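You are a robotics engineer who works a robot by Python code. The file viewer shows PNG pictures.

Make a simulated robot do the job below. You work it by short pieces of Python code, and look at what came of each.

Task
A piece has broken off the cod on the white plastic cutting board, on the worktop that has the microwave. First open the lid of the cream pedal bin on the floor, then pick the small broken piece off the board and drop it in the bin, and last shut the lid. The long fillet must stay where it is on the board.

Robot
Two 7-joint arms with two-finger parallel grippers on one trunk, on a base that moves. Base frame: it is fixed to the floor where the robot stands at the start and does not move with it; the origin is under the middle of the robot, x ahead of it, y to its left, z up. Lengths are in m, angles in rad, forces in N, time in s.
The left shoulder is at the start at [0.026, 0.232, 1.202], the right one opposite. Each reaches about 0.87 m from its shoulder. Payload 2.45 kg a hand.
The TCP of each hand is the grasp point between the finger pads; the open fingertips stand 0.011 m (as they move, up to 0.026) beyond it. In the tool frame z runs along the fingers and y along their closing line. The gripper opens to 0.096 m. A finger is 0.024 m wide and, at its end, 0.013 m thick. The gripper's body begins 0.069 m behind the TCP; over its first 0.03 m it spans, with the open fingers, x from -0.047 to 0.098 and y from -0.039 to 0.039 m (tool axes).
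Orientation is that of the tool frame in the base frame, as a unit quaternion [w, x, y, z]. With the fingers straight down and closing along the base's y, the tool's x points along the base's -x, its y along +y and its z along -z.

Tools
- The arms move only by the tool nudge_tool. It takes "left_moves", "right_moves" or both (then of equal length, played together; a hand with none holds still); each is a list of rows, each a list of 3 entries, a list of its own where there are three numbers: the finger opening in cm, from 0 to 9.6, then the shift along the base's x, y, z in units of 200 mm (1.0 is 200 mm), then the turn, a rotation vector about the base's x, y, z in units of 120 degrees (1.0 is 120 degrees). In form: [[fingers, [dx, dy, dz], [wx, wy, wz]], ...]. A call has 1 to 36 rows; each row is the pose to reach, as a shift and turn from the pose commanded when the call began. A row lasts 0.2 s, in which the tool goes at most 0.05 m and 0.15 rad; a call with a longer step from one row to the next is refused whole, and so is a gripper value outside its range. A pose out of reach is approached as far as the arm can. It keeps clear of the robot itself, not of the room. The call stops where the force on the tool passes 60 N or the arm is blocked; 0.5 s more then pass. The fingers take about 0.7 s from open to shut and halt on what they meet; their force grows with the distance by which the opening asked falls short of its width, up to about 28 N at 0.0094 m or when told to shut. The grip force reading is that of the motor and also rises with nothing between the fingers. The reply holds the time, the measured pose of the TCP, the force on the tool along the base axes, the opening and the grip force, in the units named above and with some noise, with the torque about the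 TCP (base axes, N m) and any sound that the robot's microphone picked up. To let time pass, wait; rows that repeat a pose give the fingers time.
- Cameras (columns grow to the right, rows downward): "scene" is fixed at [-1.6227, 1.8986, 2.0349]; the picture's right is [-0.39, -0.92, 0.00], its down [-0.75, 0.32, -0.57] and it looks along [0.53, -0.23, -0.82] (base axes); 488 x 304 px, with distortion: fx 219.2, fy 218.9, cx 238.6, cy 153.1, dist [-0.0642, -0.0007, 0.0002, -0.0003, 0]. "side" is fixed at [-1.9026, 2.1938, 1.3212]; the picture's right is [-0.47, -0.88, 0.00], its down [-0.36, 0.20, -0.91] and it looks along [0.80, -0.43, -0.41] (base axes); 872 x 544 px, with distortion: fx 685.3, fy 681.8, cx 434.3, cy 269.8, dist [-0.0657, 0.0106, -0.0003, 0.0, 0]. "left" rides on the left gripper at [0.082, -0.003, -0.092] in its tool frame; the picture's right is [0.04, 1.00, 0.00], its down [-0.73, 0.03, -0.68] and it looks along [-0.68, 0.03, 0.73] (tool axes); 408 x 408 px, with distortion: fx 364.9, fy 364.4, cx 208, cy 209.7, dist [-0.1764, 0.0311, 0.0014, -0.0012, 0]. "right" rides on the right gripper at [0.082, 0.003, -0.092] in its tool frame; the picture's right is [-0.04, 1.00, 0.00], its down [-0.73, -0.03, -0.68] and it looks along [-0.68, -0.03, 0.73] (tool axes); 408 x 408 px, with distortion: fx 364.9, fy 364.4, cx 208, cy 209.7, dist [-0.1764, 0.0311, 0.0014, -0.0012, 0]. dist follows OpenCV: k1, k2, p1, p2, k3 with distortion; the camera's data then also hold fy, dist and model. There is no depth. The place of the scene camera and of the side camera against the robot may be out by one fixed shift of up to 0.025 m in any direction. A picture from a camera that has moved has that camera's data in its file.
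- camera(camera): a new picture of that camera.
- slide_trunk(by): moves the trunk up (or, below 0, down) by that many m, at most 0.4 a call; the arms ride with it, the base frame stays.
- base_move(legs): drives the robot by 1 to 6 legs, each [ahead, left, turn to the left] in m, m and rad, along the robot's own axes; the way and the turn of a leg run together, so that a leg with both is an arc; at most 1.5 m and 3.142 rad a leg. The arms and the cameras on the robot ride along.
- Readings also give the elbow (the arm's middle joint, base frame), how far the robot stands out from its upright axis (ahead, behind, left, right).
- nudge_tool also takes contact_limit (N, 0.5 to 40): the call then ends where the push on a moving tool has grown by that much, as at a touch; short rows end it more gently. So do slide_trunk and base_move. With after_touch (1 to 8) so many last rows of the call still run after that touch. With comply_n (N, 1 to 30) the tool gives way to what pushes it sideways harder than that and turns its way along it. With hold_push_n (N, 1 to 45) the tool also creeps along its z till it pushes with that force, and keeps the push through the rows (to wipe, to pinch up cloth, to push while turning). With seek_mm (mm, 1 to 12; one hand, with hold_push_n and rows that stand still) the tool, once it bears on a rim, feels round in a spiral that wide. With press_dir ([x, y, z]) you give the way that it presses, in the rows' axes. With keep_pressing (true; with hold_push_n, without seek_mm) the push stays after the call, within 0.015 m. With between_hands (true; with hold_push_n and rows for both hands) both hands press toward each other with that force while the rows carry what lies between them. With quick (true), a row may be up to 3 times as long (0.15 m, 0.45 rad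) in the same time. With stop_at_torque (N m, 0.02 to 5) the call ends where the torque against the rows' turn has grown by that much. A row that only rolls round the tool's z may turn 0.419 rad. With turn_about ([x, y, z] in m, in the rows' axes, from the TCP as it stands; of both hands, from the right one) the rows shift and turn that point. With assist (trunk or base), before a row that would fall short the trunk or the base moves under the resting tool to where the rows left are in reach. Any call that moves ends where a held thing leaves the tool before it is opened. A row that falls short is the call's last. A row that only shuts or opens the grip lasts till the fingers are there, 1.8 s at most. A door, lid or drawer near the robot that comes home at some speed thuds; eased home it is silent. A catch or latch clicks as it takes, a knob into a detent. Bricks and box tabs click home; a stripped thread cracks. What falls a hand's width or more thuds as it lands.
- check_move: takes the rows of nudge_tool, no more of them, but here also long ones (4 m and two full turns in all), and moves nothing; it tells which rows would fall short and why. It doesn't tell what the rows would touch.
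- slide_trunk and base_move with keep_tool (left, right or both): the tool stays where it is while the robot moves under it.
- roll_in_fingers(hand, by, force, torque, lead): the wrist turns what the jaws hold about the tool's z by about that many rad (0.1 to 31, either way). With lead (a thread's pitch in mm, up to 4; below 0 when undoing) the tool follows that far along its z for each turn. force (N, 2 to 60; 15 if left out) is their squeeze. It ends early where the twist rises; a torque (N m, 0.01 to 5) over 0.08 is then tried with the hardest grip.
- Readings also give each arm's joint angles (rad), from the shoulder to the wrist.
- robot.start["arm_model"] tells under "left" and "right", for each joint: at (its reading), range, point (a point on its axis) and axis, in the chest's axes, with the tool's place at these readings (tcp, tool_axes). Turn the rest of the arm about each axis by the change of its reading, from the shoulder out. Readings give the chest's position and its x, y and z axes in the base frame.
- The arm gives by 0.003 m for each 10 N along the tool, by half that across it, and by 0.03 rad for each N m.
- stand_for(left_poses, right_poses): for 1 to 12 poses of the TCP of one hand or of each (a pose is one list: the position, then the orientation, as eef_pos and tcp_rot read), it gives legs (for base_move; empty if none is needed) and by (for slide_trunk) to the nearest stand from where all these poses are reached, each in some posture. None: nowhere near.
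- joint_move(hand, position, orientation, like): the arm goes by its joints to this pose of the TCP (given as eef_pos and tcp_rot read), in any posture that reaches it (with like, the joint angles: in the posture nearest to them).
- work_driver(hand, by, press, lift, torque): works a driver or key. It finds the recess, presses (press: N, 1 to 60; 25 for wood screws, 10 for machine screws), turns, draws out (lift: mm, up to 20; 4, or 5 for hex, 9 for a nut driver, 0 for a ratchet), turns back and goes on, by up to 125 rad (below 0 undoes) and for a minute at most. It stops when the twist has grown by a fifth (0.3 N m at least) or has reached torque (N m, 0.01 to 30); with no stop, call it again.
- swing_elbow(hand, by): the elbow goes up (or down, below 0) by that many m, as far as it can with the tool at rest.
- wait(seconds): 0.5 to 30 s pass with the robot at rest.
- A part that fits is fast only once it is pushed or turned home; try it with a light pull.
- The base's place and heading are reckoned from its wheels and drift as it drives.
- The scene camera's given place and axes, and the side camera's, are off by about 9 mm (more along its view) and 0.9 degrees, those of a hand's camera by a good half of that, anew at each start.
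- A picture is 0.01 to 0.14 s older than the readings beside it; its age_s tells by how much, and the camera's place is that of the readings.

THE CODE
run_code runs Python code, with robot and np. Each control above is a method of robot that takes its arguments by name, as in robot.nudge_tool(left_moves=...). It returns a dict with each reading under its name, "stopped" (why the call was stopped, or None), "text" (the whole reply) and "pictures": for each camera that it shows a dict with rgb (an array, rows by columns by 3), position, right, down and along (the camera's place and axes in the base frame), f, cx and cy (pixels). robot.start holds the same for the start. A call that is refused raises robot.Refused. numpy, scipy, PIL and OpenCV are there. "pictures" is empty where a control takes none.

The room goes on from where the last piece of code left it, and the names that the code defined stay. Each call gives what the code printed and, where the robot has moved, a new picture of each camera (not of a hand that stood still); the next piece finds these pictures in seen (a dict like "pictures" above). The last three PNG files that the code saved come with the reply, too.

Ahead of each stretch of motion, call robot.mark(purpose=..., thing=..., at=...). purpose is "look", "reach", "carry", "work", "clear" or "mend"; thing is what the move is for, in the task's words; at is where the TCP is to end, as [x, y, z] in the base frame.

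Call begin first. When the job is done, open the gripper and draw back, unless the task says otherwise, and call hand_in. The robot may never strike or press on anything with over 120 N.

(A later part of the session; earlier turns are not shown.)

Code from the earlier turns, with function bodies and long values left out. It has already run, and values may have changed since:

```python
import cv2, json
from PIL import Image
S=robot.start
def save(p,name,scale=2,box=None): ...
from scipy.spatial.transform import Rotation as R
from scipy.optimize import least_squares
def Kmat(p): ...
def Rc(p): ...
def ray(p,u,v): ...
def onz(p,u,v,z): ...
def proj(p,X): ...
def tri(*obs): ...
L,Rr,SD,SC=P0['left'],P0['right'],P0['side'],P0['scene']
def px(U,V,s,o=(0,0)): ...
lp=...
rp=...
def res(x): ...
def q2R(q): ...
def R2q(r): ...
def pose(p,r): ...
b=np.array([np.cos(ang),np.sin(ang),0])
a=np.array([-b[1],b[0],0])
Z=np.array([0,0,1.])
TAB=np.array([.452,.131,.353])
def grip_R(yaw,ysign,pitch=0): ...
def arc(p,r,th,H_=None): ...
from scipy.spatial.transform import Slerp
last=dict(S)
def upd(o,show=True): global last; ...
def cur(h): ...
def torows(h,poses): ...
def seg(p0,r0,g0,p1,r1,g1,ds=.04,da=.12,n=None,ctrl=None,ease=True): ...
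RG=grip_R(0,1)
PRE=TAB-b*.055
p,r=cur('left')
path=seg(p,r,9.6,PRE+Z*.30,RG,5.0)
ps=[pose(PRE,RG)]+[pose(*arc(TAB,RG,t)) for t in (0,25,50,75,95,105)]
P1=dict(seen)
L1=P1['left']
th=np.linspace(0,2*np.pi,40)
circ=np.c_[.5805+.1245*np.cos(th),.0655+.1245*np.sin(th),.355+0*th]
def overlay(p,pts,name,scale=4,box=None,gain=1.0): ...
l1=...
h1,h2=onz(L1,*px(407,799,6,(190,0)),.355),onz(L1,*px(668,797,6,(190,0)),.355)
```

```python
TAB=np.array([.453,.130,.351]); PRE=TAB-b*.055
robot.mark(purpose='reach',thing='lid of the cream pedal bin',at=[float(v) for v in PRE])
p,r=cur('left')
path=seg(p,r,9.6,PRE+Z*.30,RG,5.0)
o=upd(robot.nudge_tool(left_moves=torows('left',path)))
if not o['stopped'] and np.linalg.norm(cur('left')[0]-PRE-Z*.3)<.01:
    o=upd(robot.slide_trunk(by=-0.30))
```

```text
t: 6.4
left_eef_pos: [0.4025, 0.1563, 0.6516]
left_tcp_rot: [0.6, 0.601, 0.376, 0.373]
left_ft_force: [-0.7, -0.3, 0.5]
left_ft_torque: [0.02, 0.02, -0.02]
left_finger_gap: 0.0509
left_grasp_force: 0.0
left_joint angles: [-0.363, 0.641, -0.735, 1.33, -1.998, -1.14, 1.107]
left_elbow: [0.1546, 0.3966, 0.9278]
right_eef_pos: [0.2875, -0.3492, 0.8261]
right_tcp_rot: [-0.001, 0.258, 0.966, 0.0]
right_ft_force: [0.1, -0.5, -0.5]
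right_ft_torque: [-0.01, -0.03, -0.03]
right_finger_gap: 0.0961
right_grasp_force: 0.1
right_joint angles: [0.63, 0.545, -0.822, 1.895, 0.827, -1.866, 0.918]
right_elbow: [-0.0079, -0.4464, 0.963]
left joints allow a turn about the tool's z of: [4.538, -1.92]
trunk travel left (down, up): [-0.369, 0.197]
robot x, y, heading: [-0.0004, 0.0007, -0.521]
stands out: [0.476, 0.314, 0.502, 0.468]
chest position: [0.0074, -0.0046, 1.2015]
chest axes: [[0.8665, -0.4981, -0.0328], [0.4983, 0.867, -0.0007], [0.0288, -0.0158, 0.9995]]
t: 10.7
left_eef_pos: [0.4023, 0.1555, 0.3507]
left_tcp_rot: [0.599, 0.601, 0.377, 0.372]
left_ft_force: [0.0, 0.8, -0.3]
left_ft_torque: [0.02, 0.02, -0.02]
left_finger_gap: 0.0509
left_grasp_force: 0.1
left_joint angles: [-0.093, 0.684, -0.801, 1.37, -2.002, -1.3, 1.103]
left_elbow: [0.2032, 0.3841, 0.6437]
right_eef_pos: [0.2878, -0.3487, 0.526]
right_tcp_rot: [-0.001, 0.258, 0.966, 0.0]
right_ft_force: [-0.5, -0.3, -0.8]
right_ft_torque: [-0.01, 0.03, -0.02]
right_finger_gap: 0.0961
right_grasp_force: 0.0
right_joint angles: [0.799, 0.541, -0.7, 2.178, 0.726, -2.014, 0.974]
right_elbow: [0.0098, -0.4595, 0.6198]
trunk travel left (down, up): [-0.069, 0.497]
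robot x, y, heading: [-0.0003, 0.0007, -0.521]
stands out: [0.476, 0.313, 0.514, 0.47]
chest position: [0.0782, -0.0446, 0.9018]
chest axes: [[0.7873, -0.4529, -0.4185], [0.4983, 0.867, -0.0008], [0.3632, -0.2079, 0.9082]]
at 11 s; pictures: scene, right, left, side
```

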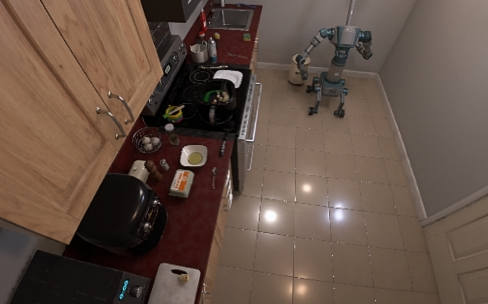

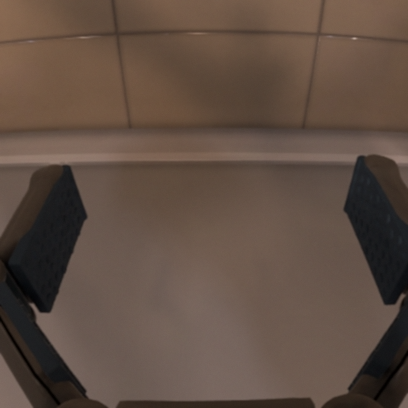

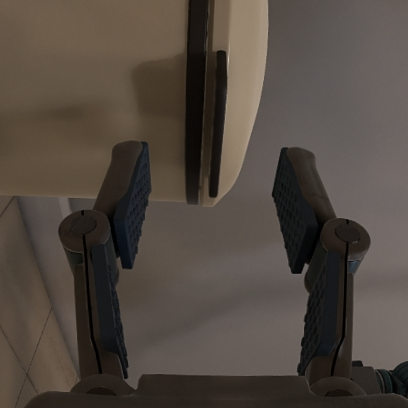

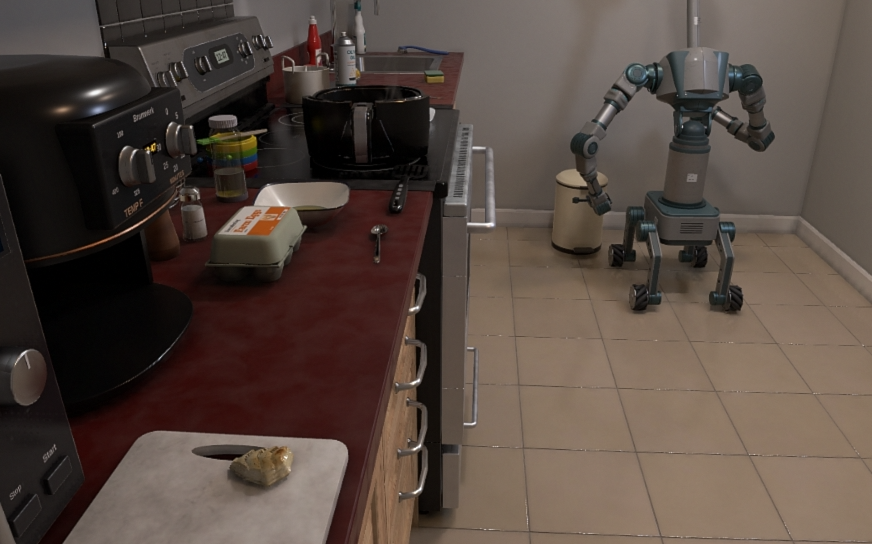

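```python
P2=dict(seen); L2=P2['left']
p,r=cur('left')
tips=[p+r.apply([sx*.012,sy*.0255,zz]) for sx in(-1,1) for sy in(-1,1) for zz in (0,.022)]
overlay(L2,np.array(tips+[TAB+a*.033,TAB-a*.033]),'a.png',4,(90,0,340,290),1.8)
p0=np.array(S['left_eef_pos']);r0=q2R(S['left_tcp_rot'])
overlay(L,np.array([p0+r0.apply([sx*.012,sy*.0481,zz]) for sx in(-1,1) for sy in(-1,1) for zz in (0,.011)]),'b.png',3,(0,130,408,330),1.8)
print(tri((L,*px(778,210,5)),(L2,227,58)),tri((L,*px(552,105,5)),(L2,218,199)),tri((L,*px(755,300,5)),(L2,226,50)))
G=TAB-b*.008
path=seg(p,r,5,G,RG,3)+[(*arc(G,RG,t),0) for t in np.arange(5,106,5)]
print(len(path),robot.check_move(left_moves=torows('left',path))['text'])
```

```text
(array([0.4659, 0.1601, 0.3548]), [0.0007, 0.0007]) (array([0.4335, 0.0999, 0.3559]), [0.0045, 0.0045]) (array([0.4878, 0.1497, 0.3561]), [0.0054, 0.0054])
23 every row is in reach
at 11 s; pictures: scene, side, a.png, b.png
```

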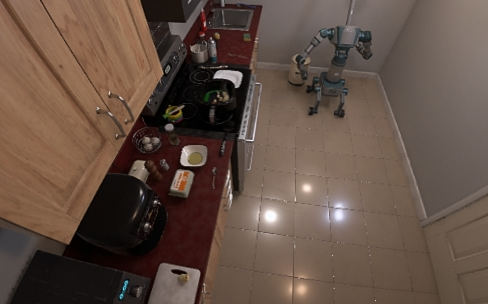

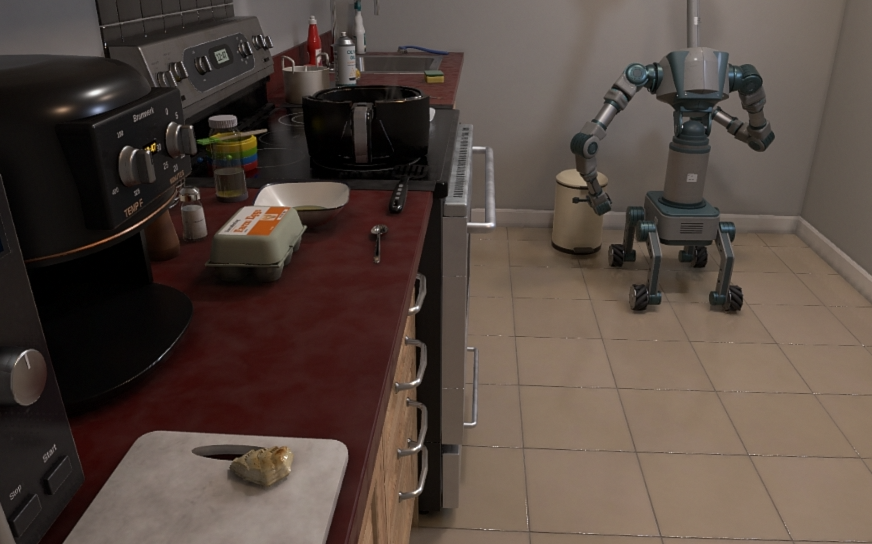

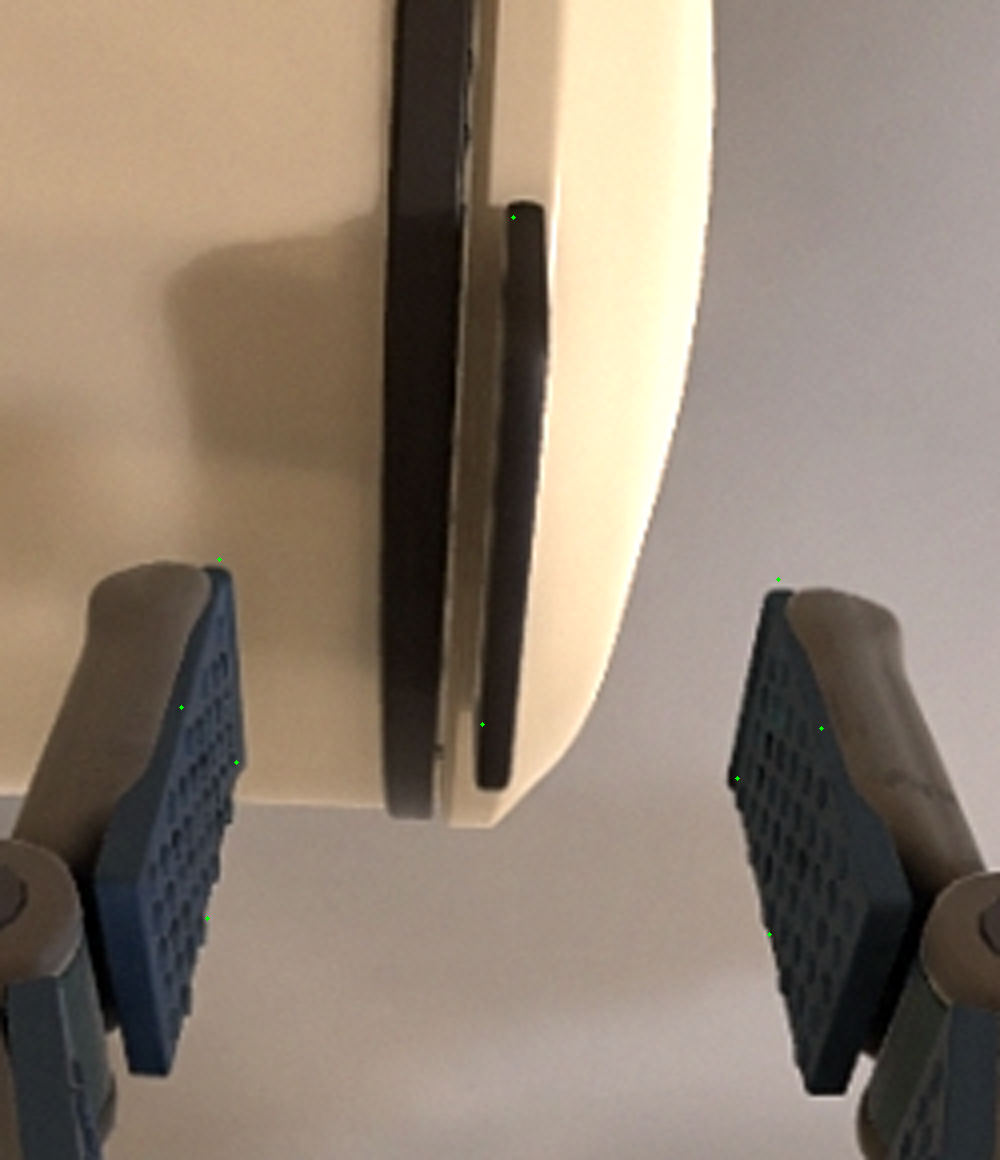

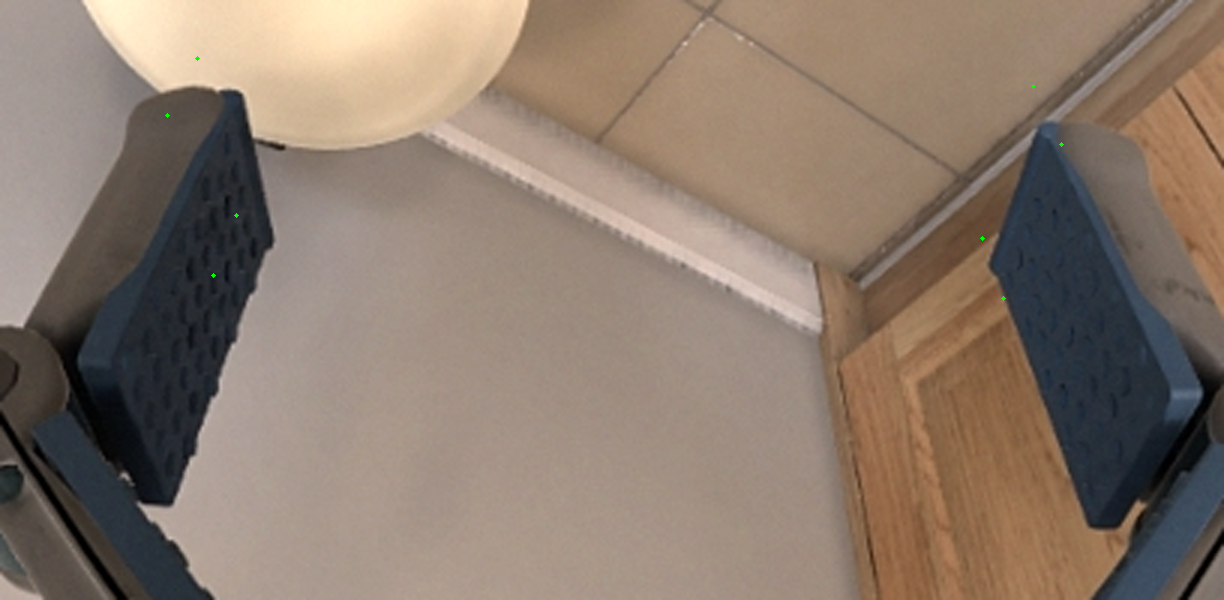

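```python
NOM={'left':dict(position=np.array([.082,-.003,-.092]),right=np.array([.0415,.9991,0]),down=np.array([-.7344,.0305,-.678]),along=np.array([-.6774,.0281,.735]),f=364.9,fy=364.4,cx=208.,cy=209.7,dist=L['dist']),
     'right':dict(position=np.array([.082,.003,-.092]),right=np.array([-.0415,.9991,0]),down=np.array([-.7344,-.0305,-.678]),along=np.array([-.6774,-.0281,.735]),f=364.9,fy=364.4,cx=208.,cy=209.7,dist=L['dist'])}
ob1=[px(*q,3,(0,130)) for q in [(241,91),(1041,124),(273,240),(990,268)]]
ob2=[px(*q,4,(90,0)) for q in [(229,567),(767,591),(245,758),(728,780)]]
def mk(x): 
    c=dict(NOM['left']);c['position']=c['position']+x[:3];return c
def res(x):
    c=mk(x);w=x[4]
    A=proj(c,[[w,-.0481,.011],[w,.0481,.011],[-w,-.0481,.011],[-w,.0481,.011]])-ob1
    B=proj(c,[[w,-.0254,x[3]],[w,.0254,x[3]],[-w,-.0254,x[3]],[-w,.0254,x[3]]])-ob2
    return np.r_[A.ravel(),B.ravel()]
s=least_squares(res,[0,0,0,.024,.012]);print(s.x,np.round(s.fun,1))
CL=mk(s.x)
def campose(c,p,r,rgb=None):
    d=dict(c);d['position']=p+r.apply(c['position'])
    for k in('right','down','along'): d[k]=r.apply(c[k])
    d['rgb']=rgb;return d
L0c=campose(CL,p0,r0,L['rgb']); L2c=campose(CL,*cur('left'),L2['rgb'])
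zt=.355
s=least_squares(lambda x:[np.linalg.norm(onz(L0c,*q,zt)[:2]-x[:2])-x[2] for q in lp],[.58,.06,.12]);print('lid',s.x); C0=s.x
T=np.array([onz(L0c,*px(*q,5),zt) for q in [(755,300),(768,215),(550,113),(500,182)]])
print('tab in lid axes',np.c_[(T[:,:2]-C0[:2])@b[:2],(T[:,:2]-C0[:2])@a[:2]])
th=np.linspace(0,2*np.pi,720)
def bear(d):
    sh=b*d[0]+a*d[1]
    ci=np.c_[C0[0]+C0[2]*np.cos(th),C0[1]+C0[2]*np.sin(th),zt+0*th]+sh
    ci=ci[((ci-L2c['position'])@L2c['along'])>.15]
    return np.r_[proj(L2c,T[[0,2]]+sh)[:,1],proj(L2c,ci)[:,1].max()]-[50,197,206.3]
print(bear([0,0]));s=least_squares(bear,[0,0]);print(s.x,s.fun)
Tn=T+b*s.x[0]+a*s.x[1];print(Tn,(Tn-cur('left')[0])@b,(Tn-cur('left')[0])@a)
for X,(u,v) in ((Tn[1],(220.5,90)),(Tn[2],(213,195))):
    o_,d_=ray(L2c,u,v);print(o_+d_*np.linalg.norm(X-o_))
```

```text
[ 0.0045 -0.0026 -0.0014  0.0244  0.012 ] [-0.6  1.   0.3 -0.7  0.   0.7  0.4 -1.4  0.7  0.4 -0.7 -0.7  0.4  1.2 -0.4 -0.5]
lid [0.577  0.0614 0.1252]
tab in lid axes [[-0.1205  0.0388]
 [-0.1444  0.0323]
 [-0.1442 -0.0316]
 [-0.1205 -0.0375]]
[-0.4955 -0.5766 -0.4998]
[-0.0004 -0.0001] [-0.0024  0.0452 -0.0613]
[[0.4854 0.1491 0.355 ]
 [0.461  0.1538 0.355 ]
 [0.4331 0.0962 0.355 ]
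 [0.4519 0.0805 0.355 ]] [0.0774 0.0535 0.0537 0.0775] [ 0.0307  0.0242 -0.0397 -0.0456]
[0.4588 0.1518 0.3527]
[0.4341 0.0966 0.3528]
at 11 s; pictures: none, as the robot has not moved
```

```python
CEN=np.array([.5766,.0615,.353]); TAB=CEN-b*.1443; G=TAB-b*.0105; H=CEN+b*.123; H[2]=.349
robot.mark(purpose='reach',thing='lid of the cream pedal bin',at=[float(v) for v in G])
p,r=cur('left')
path=seg(p,r,5,G,RG,2.6,n=5)+[(G,RG,0.0)]
o=upd(robot.nudge_tool(left_moves=torows('left',path)))
print(G)
```

```text
t: 12.6
left_eef_pos: [0.4395, 0.1291, 0.3528]
left_tcp_rot: [0.6, 0.6, 0.373, 0.376]
left_ft_force: [0.8, -1.1, 1.5]
left_ft_torque: [-0.08, -0.01, -0.01]
left_finger_gap: 0.0052
left_grasp_force: 26.7
left_joint angles: [-0.024, 0.675, -0.784, 1.388, -1.976, -1.225, 1.066]
left_elbow: [0.2153, 0.3726, 0.6317]
right_eef_pos: [0.2861, -0.3493, 0.5252]
right_tcp_rot: [-0.002, 0.258, 0.966, 0.0]
right_ft_force: [0.0, 0.6, 0.0]
right_ft_torque: [0.03, 0.04, -0.03]
right_finger_gap: 0.0961
right_grasp_force: 0.0
right_joint angles: [0.798, 0.543, -0.696, 2.178, 0.728, -2.014, 0.972]
right_elbow: [0.0098, -0.4595, 0.6198]
left joints allow a turn about the tool's z of: [4.538, -1.92]
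trunk travel left (down, up): [-0.069, 0.497]
robot x, y, heading: [-0.0004, 0.0007, -0.521]
stands out: [0.476, 0.313, 0.511, 0.471]
chest position: [0.0783, -0.0447, 0.9017]
chest axes: [[0.7871, -0.4528, -0.4188], [0.4983, 0.867, -0.0007], [0.3634, -0.2082, 0.9081]]
[0.4375 0.1294 0.353 ]
at 13 s; pictures: scene, left, side
```

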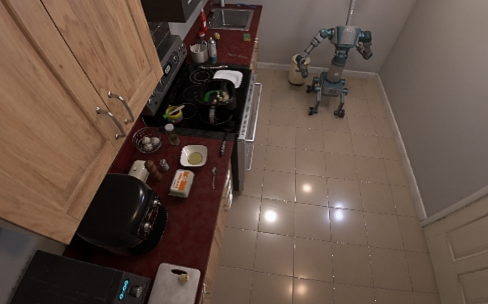

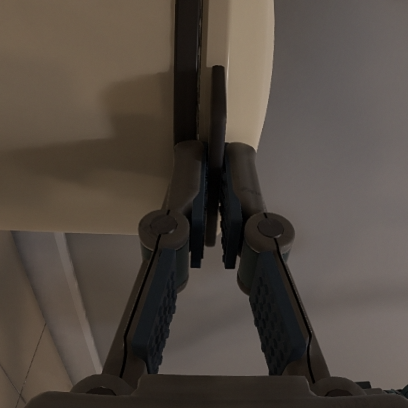

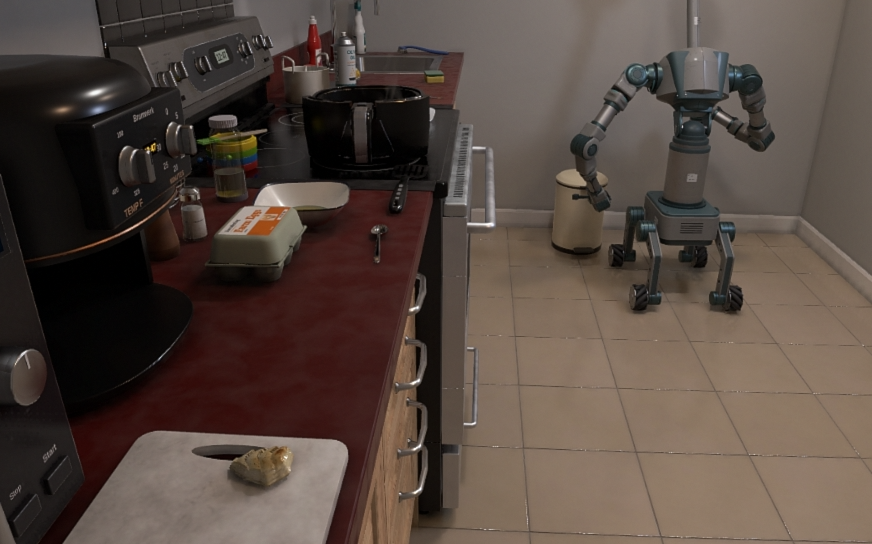

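```python
def rel(p0,r0,poses):
    return [[float(g),[float(v) for v in (p-p0)/.2],[float(v) for v in (r*r0.inv()).as_rotvec()/np.radians(120)]] for p,r,g in poses]
G=np.array([.4385,.1292,.353])
robot.mark(purpose='work',thing='lid of the cream pedal bin',at=[float(v) for v in arc(G,RG,90)[0]])
o=upd(robot.nudge_tool(left_moves=rel(G,RG,[(*arc(G,RG,t),0) for t in (2,6,11,16,21,26,31,36,41,45)])))
print('tool force',cur('left')[1].inv().apply(o['left_ft_force']),cur('left')[1].inv().apply(o['left_ft_torque']),arc(G,RG,45)[0])
```

```text
t: 14.9
left_eef_pos: [0.5129, 0.0938, 0.5483]
left_tcp_rot: [0.322, 0.784, 0.49, 0.203]
left_ft_force: [-1.1, 2.7, 1.4]
left_ft_torque: [0.19, -0.06, 0.16]
left_finger_gap: 0.0052
left_grasp_force: 27.1
left_joint angles: [-0.096, 1.445, -0.37, 2.519, -0.131, -1.037, 0.0]
left_elbow: [0.376, 0.4415, 0.8318]
right_eef_pos: [0.2862, -0.349, 0.5251]
right_tcp_rot: [-0.002, 0.259, 0.966, 0.0]
right_ft_force: [-0.1, 0.8, 0.6]
right_ft_torque: [-0.01, 0.02, 0.02]
right_finger_gap: 0.0961
right_grasp_force: 0.0
right_joint angles: [0.798, 0.545, -0.696, 2.178, 0.728, -2.014, 0.974]
right_elbow: [0.0098, -0.4595, 0.6198]
left joints allow a turn about the tool's z of: [2.967, -4.887]
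trunk travel left (down, up): [-0.069, 0.497]
robot x, y, heading: [-0.0004, 0.0008, -0.521]
stands out: [0.476, 0.313, 0.645, 0.471]
chest position: [0.0788, -0.0434, 0.902]
chest axes: [[0.787, -0.4527, -0.4192], [0.4981, 0.8671, -0.0012], [0.364, -0.2079, 0.9079]]
tool force [ 1.9512 -0.5588 -2.518 ] [0.0295 0.2526 0.0252] [0.5139 0.0924 0.5476]
at 15 s; pictures: scene, left, side
```

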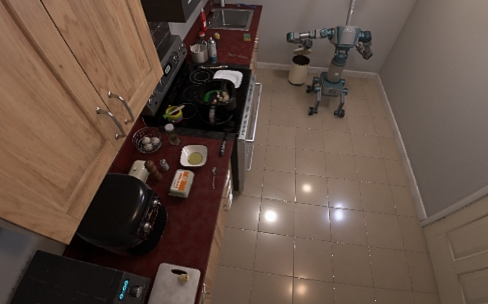

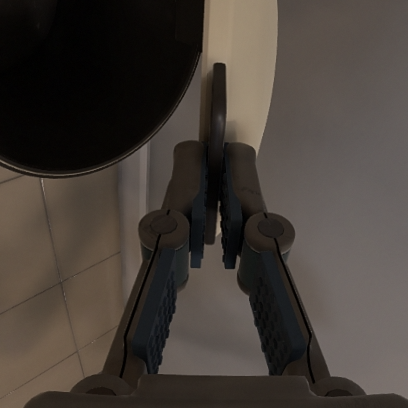

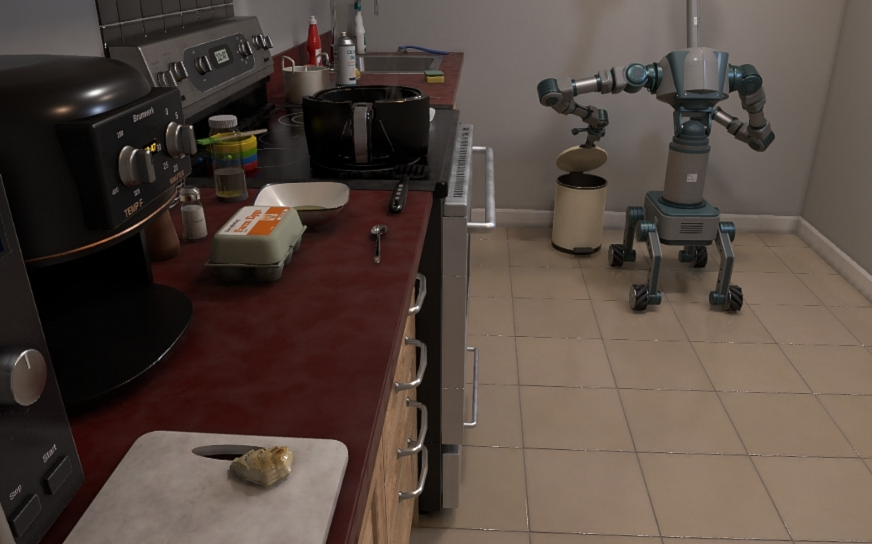

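```python
o=upd(robot.nudge_tool(left_moves=rel(*arc(G,RG,45),[(*arc(G,RG,t),0) for t in (49,54,59,64,69,73,76)])),False)
f=cur('left')[1].inv().apply(o['left_ft_force']);print('tool force',f,cur('left')[1].inv().apply(o['left_ft_torque']))
if np.linalg.norm(f)<8 and not o['stopped']:
    o=upd(robot.nudge_tool(left_moves=rel(*arc(G,RG,76),[(*arc(G,RG,t),0) for t in np.arange(78,95,2)]),contact_limit=4))
    print('tool force',cur('left')[1].inv().apply(o['left_ft_force']),cur('left')[1].inv().apply(o['left_ft_torque']))
def lidang():
    v=cur('left')[0]-H; v0=G-H
    return np.degrees(np.arctan2(v[2],-v@b)-np.arctan2(v0[2],-v0@b))
print(lidang())
```

```text
tool force [-2.0188 -0.0991 -2.3885] [ 0.0486  0.0982 -0.0787]
t: 18.4
left_eef_pos: [0.6448, 0.027, 0.6252]
left_tcp_rot: [0.077, 0.847, 0.525, 0.045]
left_ft_force: [-2.1, -1.9, 2.6]
left_ft_torque: [0.0, -0.03, 0.12]
left_finger_gap: 0.0052
left_grasp_force: 27.4
left_joint angles: [1.037, 0.96, -0.518, 1.962, 1.045, -1.765, -0.887]
left_elbow: [0.4639, 0.3151, 0.7362]
right_eef_pos: [0.286, -0.3494, 0.5252]
right_tcp_rot: [-0.002, 0.258, 0.966, 0.001]
right_ft_force: [-0.4, 0.3, -0.3]
right_ft_torque: [0.01, 0.01, 0.0]
right_finger_gap: 0.0961
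right_grasp_force: 0.1
right_joint angles: [0.798, 0.545, -0.696, 2.182, 0.728, -2.014, 0.974]
right_elbow: [0.0093, -0.4615, 0.6199]
left joints allow a turn about the tool's z of: [2.094, -4.014]
trunk travel left (down, up): [-0.07, 0.497]
robot x, y, heading: [-0.0004, 0.0008, -0.521]
stands out: [0.572, 0.312, 0.587, 0.471]
chest position: [0.0799, -0.0455, 0.9016]
chest axes: [[0.7867, -0.4524, -0.42], [0.4984, 0.867, -0.0003], [0.3643, -0.2091, 0.9075]]
stopped in row 3 (left hand): the force on the tool changed by as much as was asked; the commanded pose now lies on the row's line, as far along as the tool got
tool force [-2.6483 -0.5586 -2.7303] [-0.0274  0.0344 -0.1156]
79.59977787771315
at 18 s; pictures: scene, left, side
```

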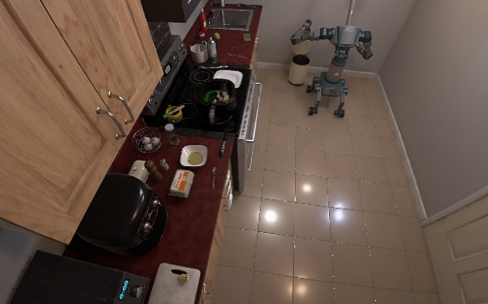

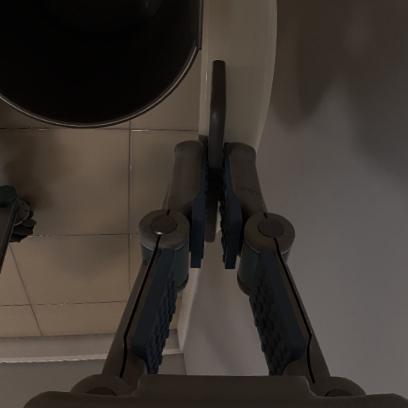

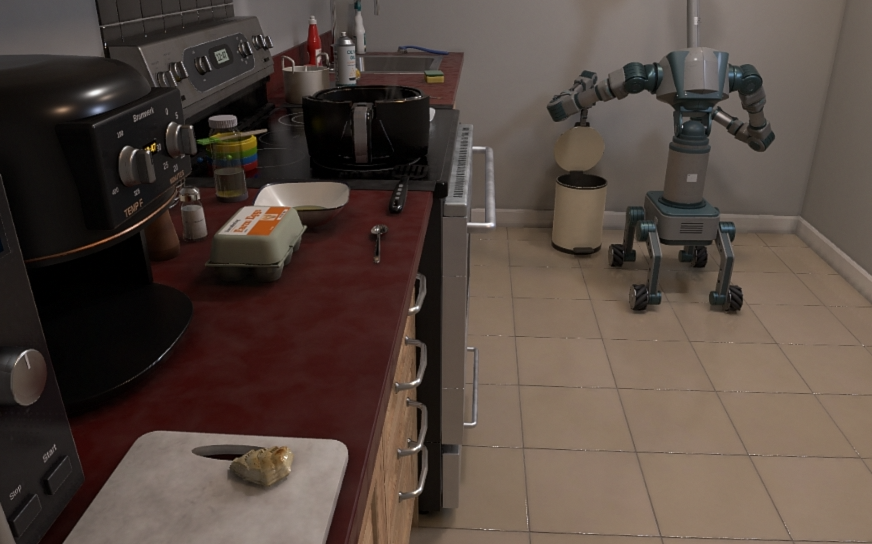

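```python
P3=dict(seen)
def crop(p,box,s,g=1.3):
    im=np.clip(np.asarray(p['rgb']).astype(float)*g,0,255).astype(np.uint8)[box[1]:box[3],box[0]:box[2]]
    return cv2.resize(im,None,fx=s,fy=s,interpolation=cv2.INTER_CUBIC)
bx=(540,110,620,265)
Image.fromarray(np.hstack([crop(P1['side'],bx,7),crop(P3['side'],bx,7)])).save('a.png')
L3c=campose(CL,*cur('left'),P3['left']['rgb'])
th=np.linspace(0,2*np.pi,60)
rim=np.c_[CEN[0]+.123*np.cos(th),CEN[1]+.123*np.sin(th),.346+0*th]
overlay(L3c,rim,'b.png',3,(0,0,408,300),2.5)
```

```text
at 18 s; pictures: a.png, b.png
```

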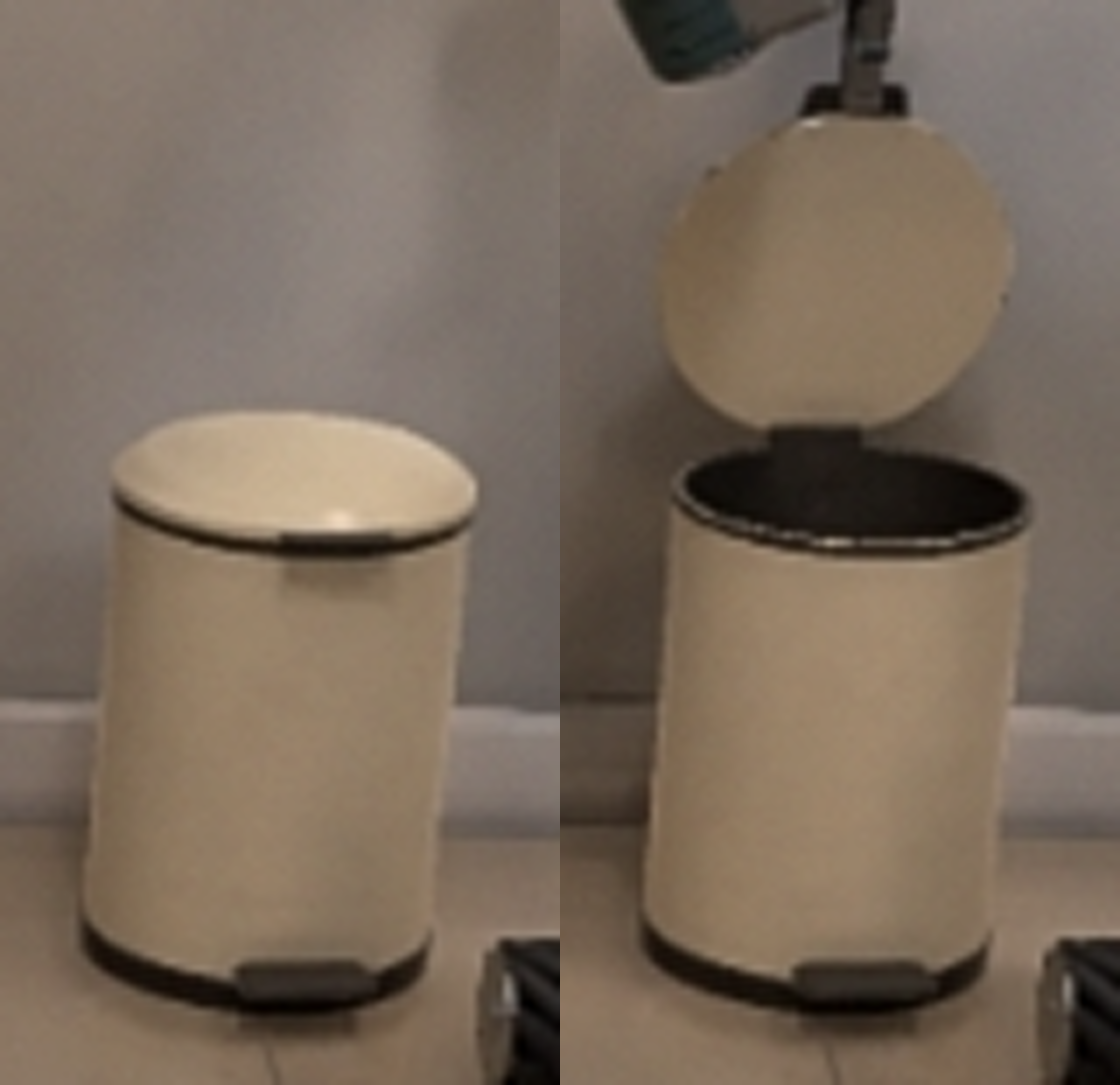

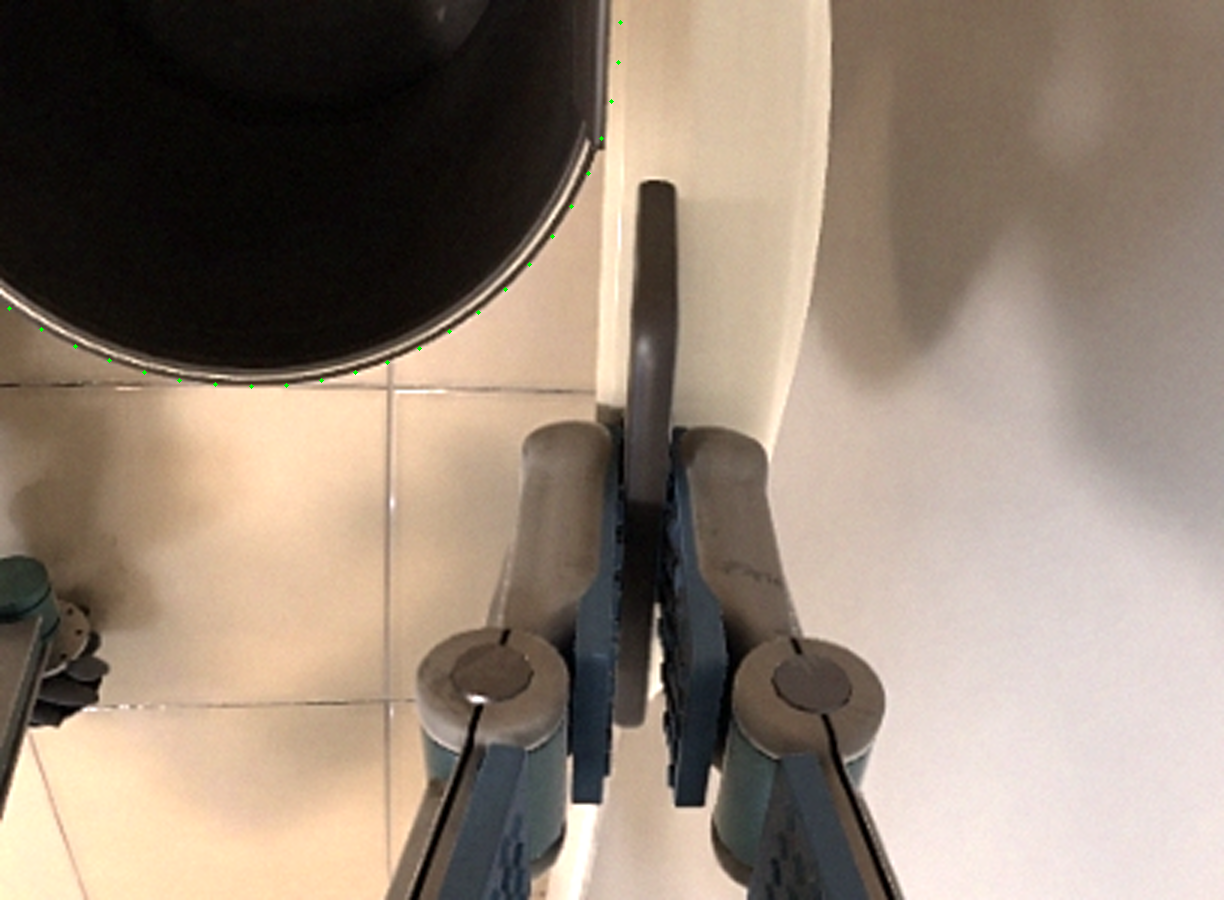

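```python
o=upd(robot.nudge_tool(left_moves=rel(*arc(G,RG,80),[(*arc(G,RG,t),0) for t in np.arange(82,95,2)]),contact_limit=6))
print('tool force',cur('left')[1].inv().apply(o['left_ft_force']),cur('left')[1].inv().apply(o['left_ft_torque']),lidang())
```

```text
t: 22.0
left_eef_pos: [0.7066, -0.0022, 0.628]
left_tcp_rot: [-0.027, 0.848, 0.528, -0.02]
left_ft_force: [0.3, 0.4, 1.9]
left_ft_torque: [0.02, 0.01, 0.06]
left_finger_gap: 0.0052
left_grasp_force: 27.2
left_joint angles: [1.435, 0.801, -0.833, 1.456, 1.178, -1.862, -1.038]
left_elbow: [0.5183, 0.2356, 0.7718]
right_eef_pos: [0.2856, -0.3493, 0.5248]
right_tcp_rot: [-0.001, 0.258, 0.966, 0.001]
right_ft_force: [0.0, -0.2, -0.7]
right_ft_torque: [0.0, 0.02, 0.03]
right_finger_gap: 0.0961
right_grasp_force: 0.0
right_joint angles: [0.796, 0.545, -0.696, 2.185, 0.728, -2.016, 0.976]
right_elbow: [0.0096, -0.4593, 0.6193]
left joints allow a turn about the tool's z of: [1.92, -4.014]
trunk travel left (down, up): [-0.07, 0.497]
robot x, y, heading: [-0.0004, 0.0008, -0.521]
stands out: [0.68, 0.312, 0.543, 0.471]
chest position: [0.0806, -0.046, 0.9011]
chest axes: [[0.7862, -0.4521, -0.4214], [0.4983, 0.867, -0.0006], [0.3656, -0.2095, 0.9069]]
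stopped in row 7 (left hand): the force on the tool changed by as much as was asked; the commanded pose now lies on the row's line, as far along as the tool got
tool force [ 0.481  -0.0348 -1.9046] [ 0.0175  0.0095 -0.0609] 93.63324408213504
at 22 s; pictures: scene, left, side
```

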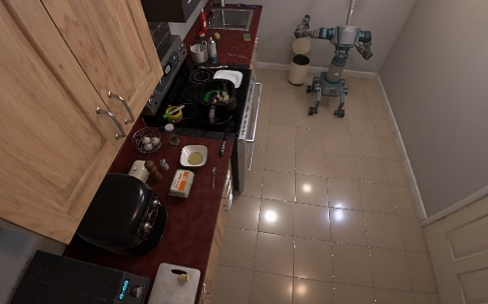

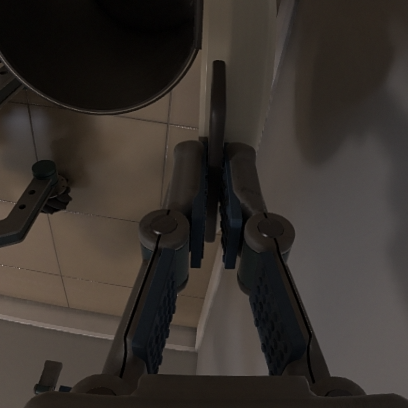

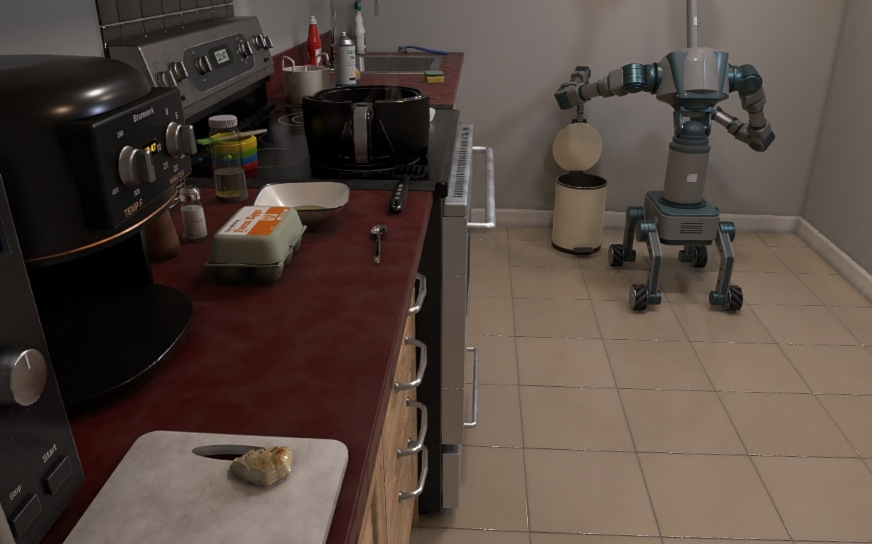

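```python
POPEN,ROPEN=cur('left'); P4=dict(seen)
robot.mark(purpose='clear',thing='lid of the cream pedal bin',at=[0.47,0.0,0.70])
o=upd(robot.nudge_tool(left_moves=[[4.5,[0,0,0],[0,0,0]]]))
```

```text
t: 22.7
left_eef_pos: [0.7076, -0.0024, 0.6267]
left_tcp_rot: [-0.027, 0.848, 0.529, -0.019]
left_ft_force: [0.3, 0.6, 0.0]
left_mean force: [0.05, 0.03, 0.33]
left_ft_torque: [0.02, -0.02, -0.01]
left_finger_gap: 0.045
left_grasp_force: 0.0
left_joint angles: [1.433, 0.801, -0.833, 1.456, 1.178, -1.862, -1.038]
left_elbow: [0.5171, 0.2344, 0.7757]
right_eef_pos: [0.2857, -0.3492, 0.5247]
right_tcp_rot: [-0.002, 0.258, 0.966, 0.0]
right_ft_force: [0.5, -0.1, -0.1]
right_mean force: [0.06, -0.23, 0.01]
right_ft_torque: [-0.01, 0.03, 0.02]
right_finger_gap: 0.0961
right_grasp_force: 0.1
right_joint angles: [0.796, 0.545, -0.696, 2.185, 0.728, -2.016, 0.976]
right_elbow: [0.0096, -0.4593, 0.6193]
left joints allow a turn about the tool's z of: [1.92, -4.014]
trunk travel left (down, up): [-0.07, 0.497]
robot x, y, heading: [-0.0004, 0.0007, -0.521]
stands out: [0.681, 0.312, 0.544, 0.471]
chest position: [0.0809, -0.0459, 0.9012]
chest axes: [[0.786, -0.4522, -0.4215], [0.4983, 0.867, -0.0009], [0.3659, -0.2093, 0.9068]]
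at 23 s; pictures: scene, left, side
```

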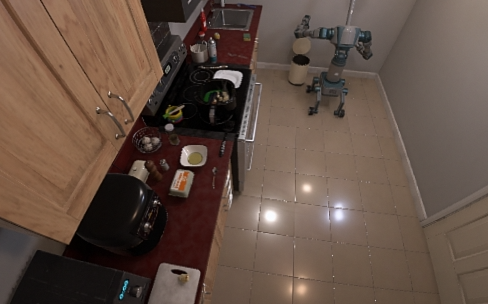

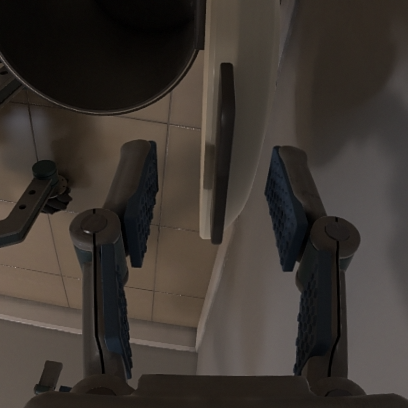

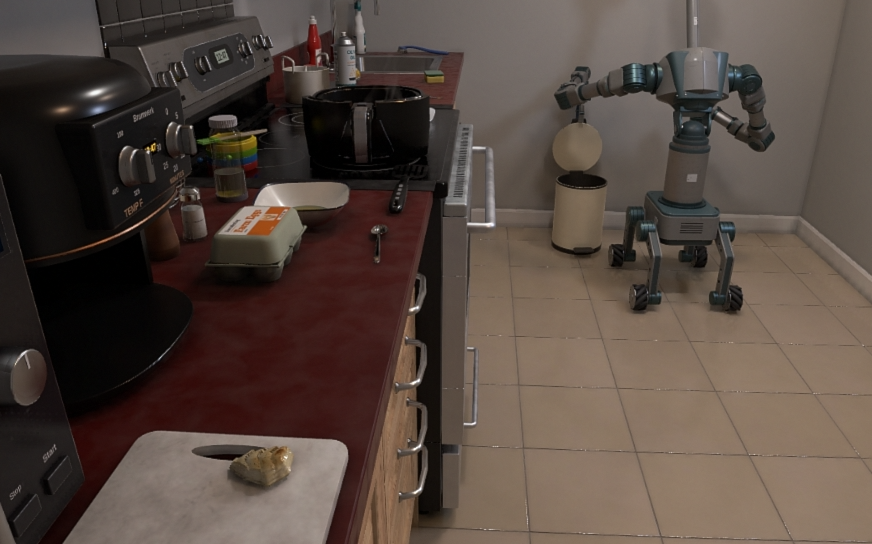

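```python
P5=dict(seen); POPEN,ROPEN=cur('left')
e=[onz(SD,u,v,.912) for u,v in[(355,544),(385,420),(412,300),(433,196)]];print(e)
e2=[onz(SC,u/3,v/3,.912) for u,v in[(600,905),(628,770),(665,590),(698,428)]];print(e2)
for E in(e,e2): d=E[-1]-E[0];print(np.degrees(np.arctan2(d[1],d[0])))
ra=np.radians(-31.7);U=np.array([np.cos(ra),np.sin(ra),0]);W=np.array([-U[1],U[0],0])
def uw(X): X=np.array(X);return np.array([X@U,X@W,X[2]])
print([uw(x) for x in e+e2])
print('piece base',[uw(onz(SD,*px(*q,4,(100,400)),.925)) for q in[(515,278),(665,345),(762,290)]])
print('piece top',[uw(onz(SD,*px(*q,4,(100,400)),.938)) for q in[(530,240),(605,200),(700,185),(750,187),(773,222)]])
print('mw knob',uw(tri((SD,25,377),(SC,418/3,876/3))[0]))
print('fryer knob',uw(tri((SD,143,166),(SC,445/3,680/3))[0]))
print('oven handle',uw(tri((SD,492,224),(SC,760/3,422/3))[0]))
# plan view of the worktop from the scene camera
def plan(p,z,u0,u1,w0,w1,res):
    us=np.arange(u0,u1,res);ws=np.arange(w1,w0,-res);uu,ww=np.meshgrid(us,ws)
    X=uu.reshape(-1,1)*U+ww.reshape(-1,1)*W+Z*z;m=proj(p,X).astype(np.float32).reshape(*uu.shape,2)
    return cv2.remap(np.asarray(p['rgb']).astype(np.uint8),m[...,0],m[...,1],cv2.INTER_CUBIC)
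Image.fromarray(np.hstack([plan(SC,.93,-2.45,-2.15,.92,1.25,.0005),plan(SD,.93,-2.45,-2.15,.92,1.25,.0005)])).save('a.png')
```

```text
[array([-1.5323,  2.0639,  0.912 ]), array([-1.3994,  1.9775,  0.912 ]), array([-1.1797,  1.8379,  0.912 ]), array([-0.8068,  1.6066,  0.912 ])]
[array([-1.5575,  2.0527,  0.912 ]), array([-1.3977,  1.9536,  0.912 ]), array([-1.1317,  1.7899,  0.912 ]), array([-0.8076,  1.5917,  0.912 ])]
-32.22146385586406
-31.576981436850314
[array([-2.3882,  0.9508,  0.912 ]), array([-2.2298,  0.9471,  0.912 ]), array([-1.9694,  0.9438,  0.912 ]), array([-1.5306,  0.943 ,  0.912 ]), array([-2.4038,  0.928 ,  0.912 ]), array([-2.2157,  0.9277,  0.912 ]), array([-1.9034,  0.9282,  0.912 ]), array([-1.5235,  0.9299,  0.912 ])]
piece base [array([-2.3252,  1.0701,  0.925 ]), array([-2.3432,  1.0321,  0.925 ]), array([-2.325 ,  1.0161,  0.925 ])]
piece top [array([-2.3278,  1.0642,  0.938 ]), array([-2.3138,  1.0522,  0.938 ]), array([-2.3073,  1.033 ,  0.938 ]), array([-2.3072,  1.022 ,  0.938 ]), array([-2.3183,  1.0142,  0.938 ])]
mw knob [-2.4133  1.1502  1.0721]
fryer knob [-2.1806  1.1666  1.1502]
oven handle [-1.4041  0.8141  0.8091]
at 23 s; pictures: a.png
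```

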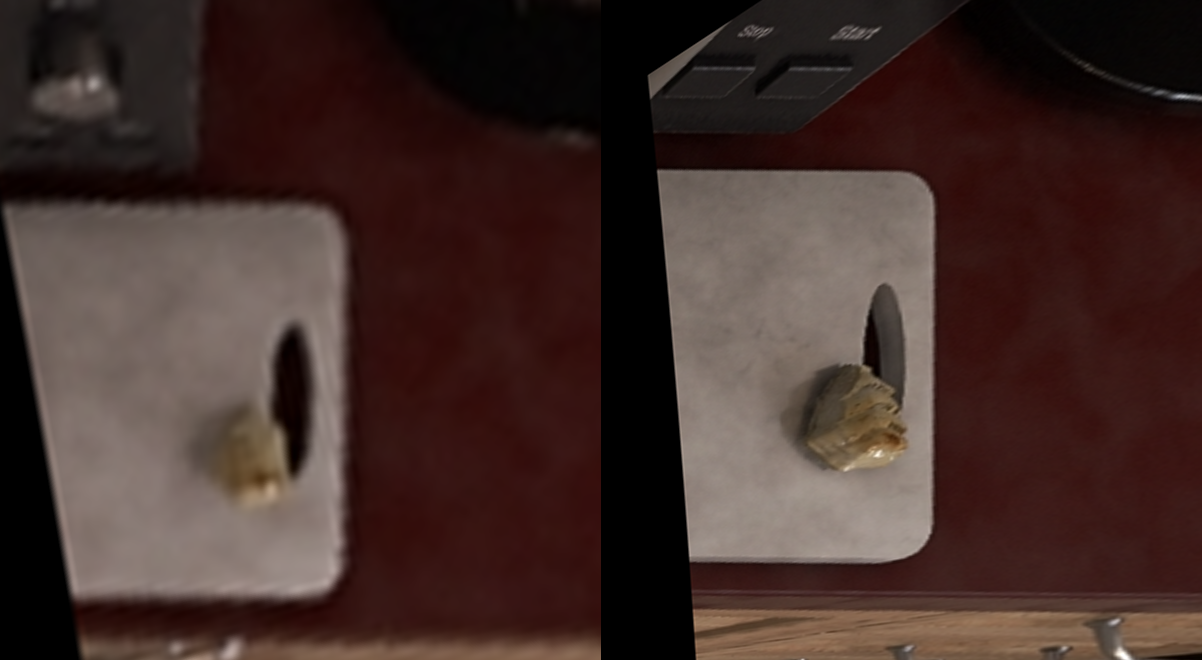

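```python
def rob():
    x,y,h=last['robot x, y, heading'];return np.array([x,y,0]),R.from_rotvec(Z*h)
RD=q2R([0,0,1,0])
B,RB=rob(); p,r=cur('left')
up=p-r.apply([0,0,.04])
tgt=B+RB.apply([.44,.235,.665]); rt=RB*RD
pl=seg(p,r,4.5,up,r,4.5,n=2)+seg(up,r,4.5,tgt,rt,7.0,ctrl=up+Z*.02-b*.07,da=.125)
pr_,rr_=cur('right')
prr=seg(pr_,rr_,9.6,pr_+Z*.09,rr_,9.6,n=len(pl))
c=robot.check_move(left_moves=torows('left',pl),right_moves=torows('right',prr));print(c['text'])
if 'every row is in reach' in c['text']:
    robot.mark(purpose='clear',thing='lid of the cream pedal bin',at=[float(v) for v in tgt+Z*.4])
    o=upd(robot.nudge_tool(left_moves=torows('left',pl),right_moves=torows('right',prr)),False)
    print(o['stopped'])
    if not o['stopped']: o=upd(robot.slide_trunk(by=.4))
```

```text
every row is in reach
None
t: 32.3
left_eef_pos: [0.4984, -0.0139, 1.0651]
left_tcp_rot: [-0.001, 0.259, 0.966, 0.0]
left_ft_force: [-0.3, 0.5, 0.0]
left_ft_torque: [0.02, 0.01, 0.0]
left_finger_gap: 0.0698
left_grasp_force: 0.1
left_joint angles: [1.016, 0.838, -0.942, 1.977, 1.299, -1.881, 0.977]
left_elbow: [0.4451, 0.287, 1.1847]
right_eef_pos: [0.2868, -0.3492, 1.0158]
right_tcp_rot: [0.0, 0.259, 0.966, -0.002]
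right_ft_force: [0.1, 0.4, -1.5]
right_ft_torque: [-0.01, 0.0, -0.03]
right_finger_gap: 0.0961
right_grasp_force: 0.0
right_joint angles: [0.857, 0.621, -0.911, 1.99, 1.094, -1.943, 1.084]
right_elbow: [0.0153, -0.4847, 1.1248]
trunk travel left (down, up): [-0.47, 0.097]
robot x, y, heading: [-0.0005, 0.0008, -0.521]
stands out: [0.492, 0.313, 0.551, 0.49]
chest position: [0.0051, -0.002, 1.3015]
chest axes: [[0.867, -0.4983, -0.0083], [0.4983, 0.867, -0.0005], [0.0075, -0.0037, 1.0]]
at 32 s; pictures: scene, right, left, side
```

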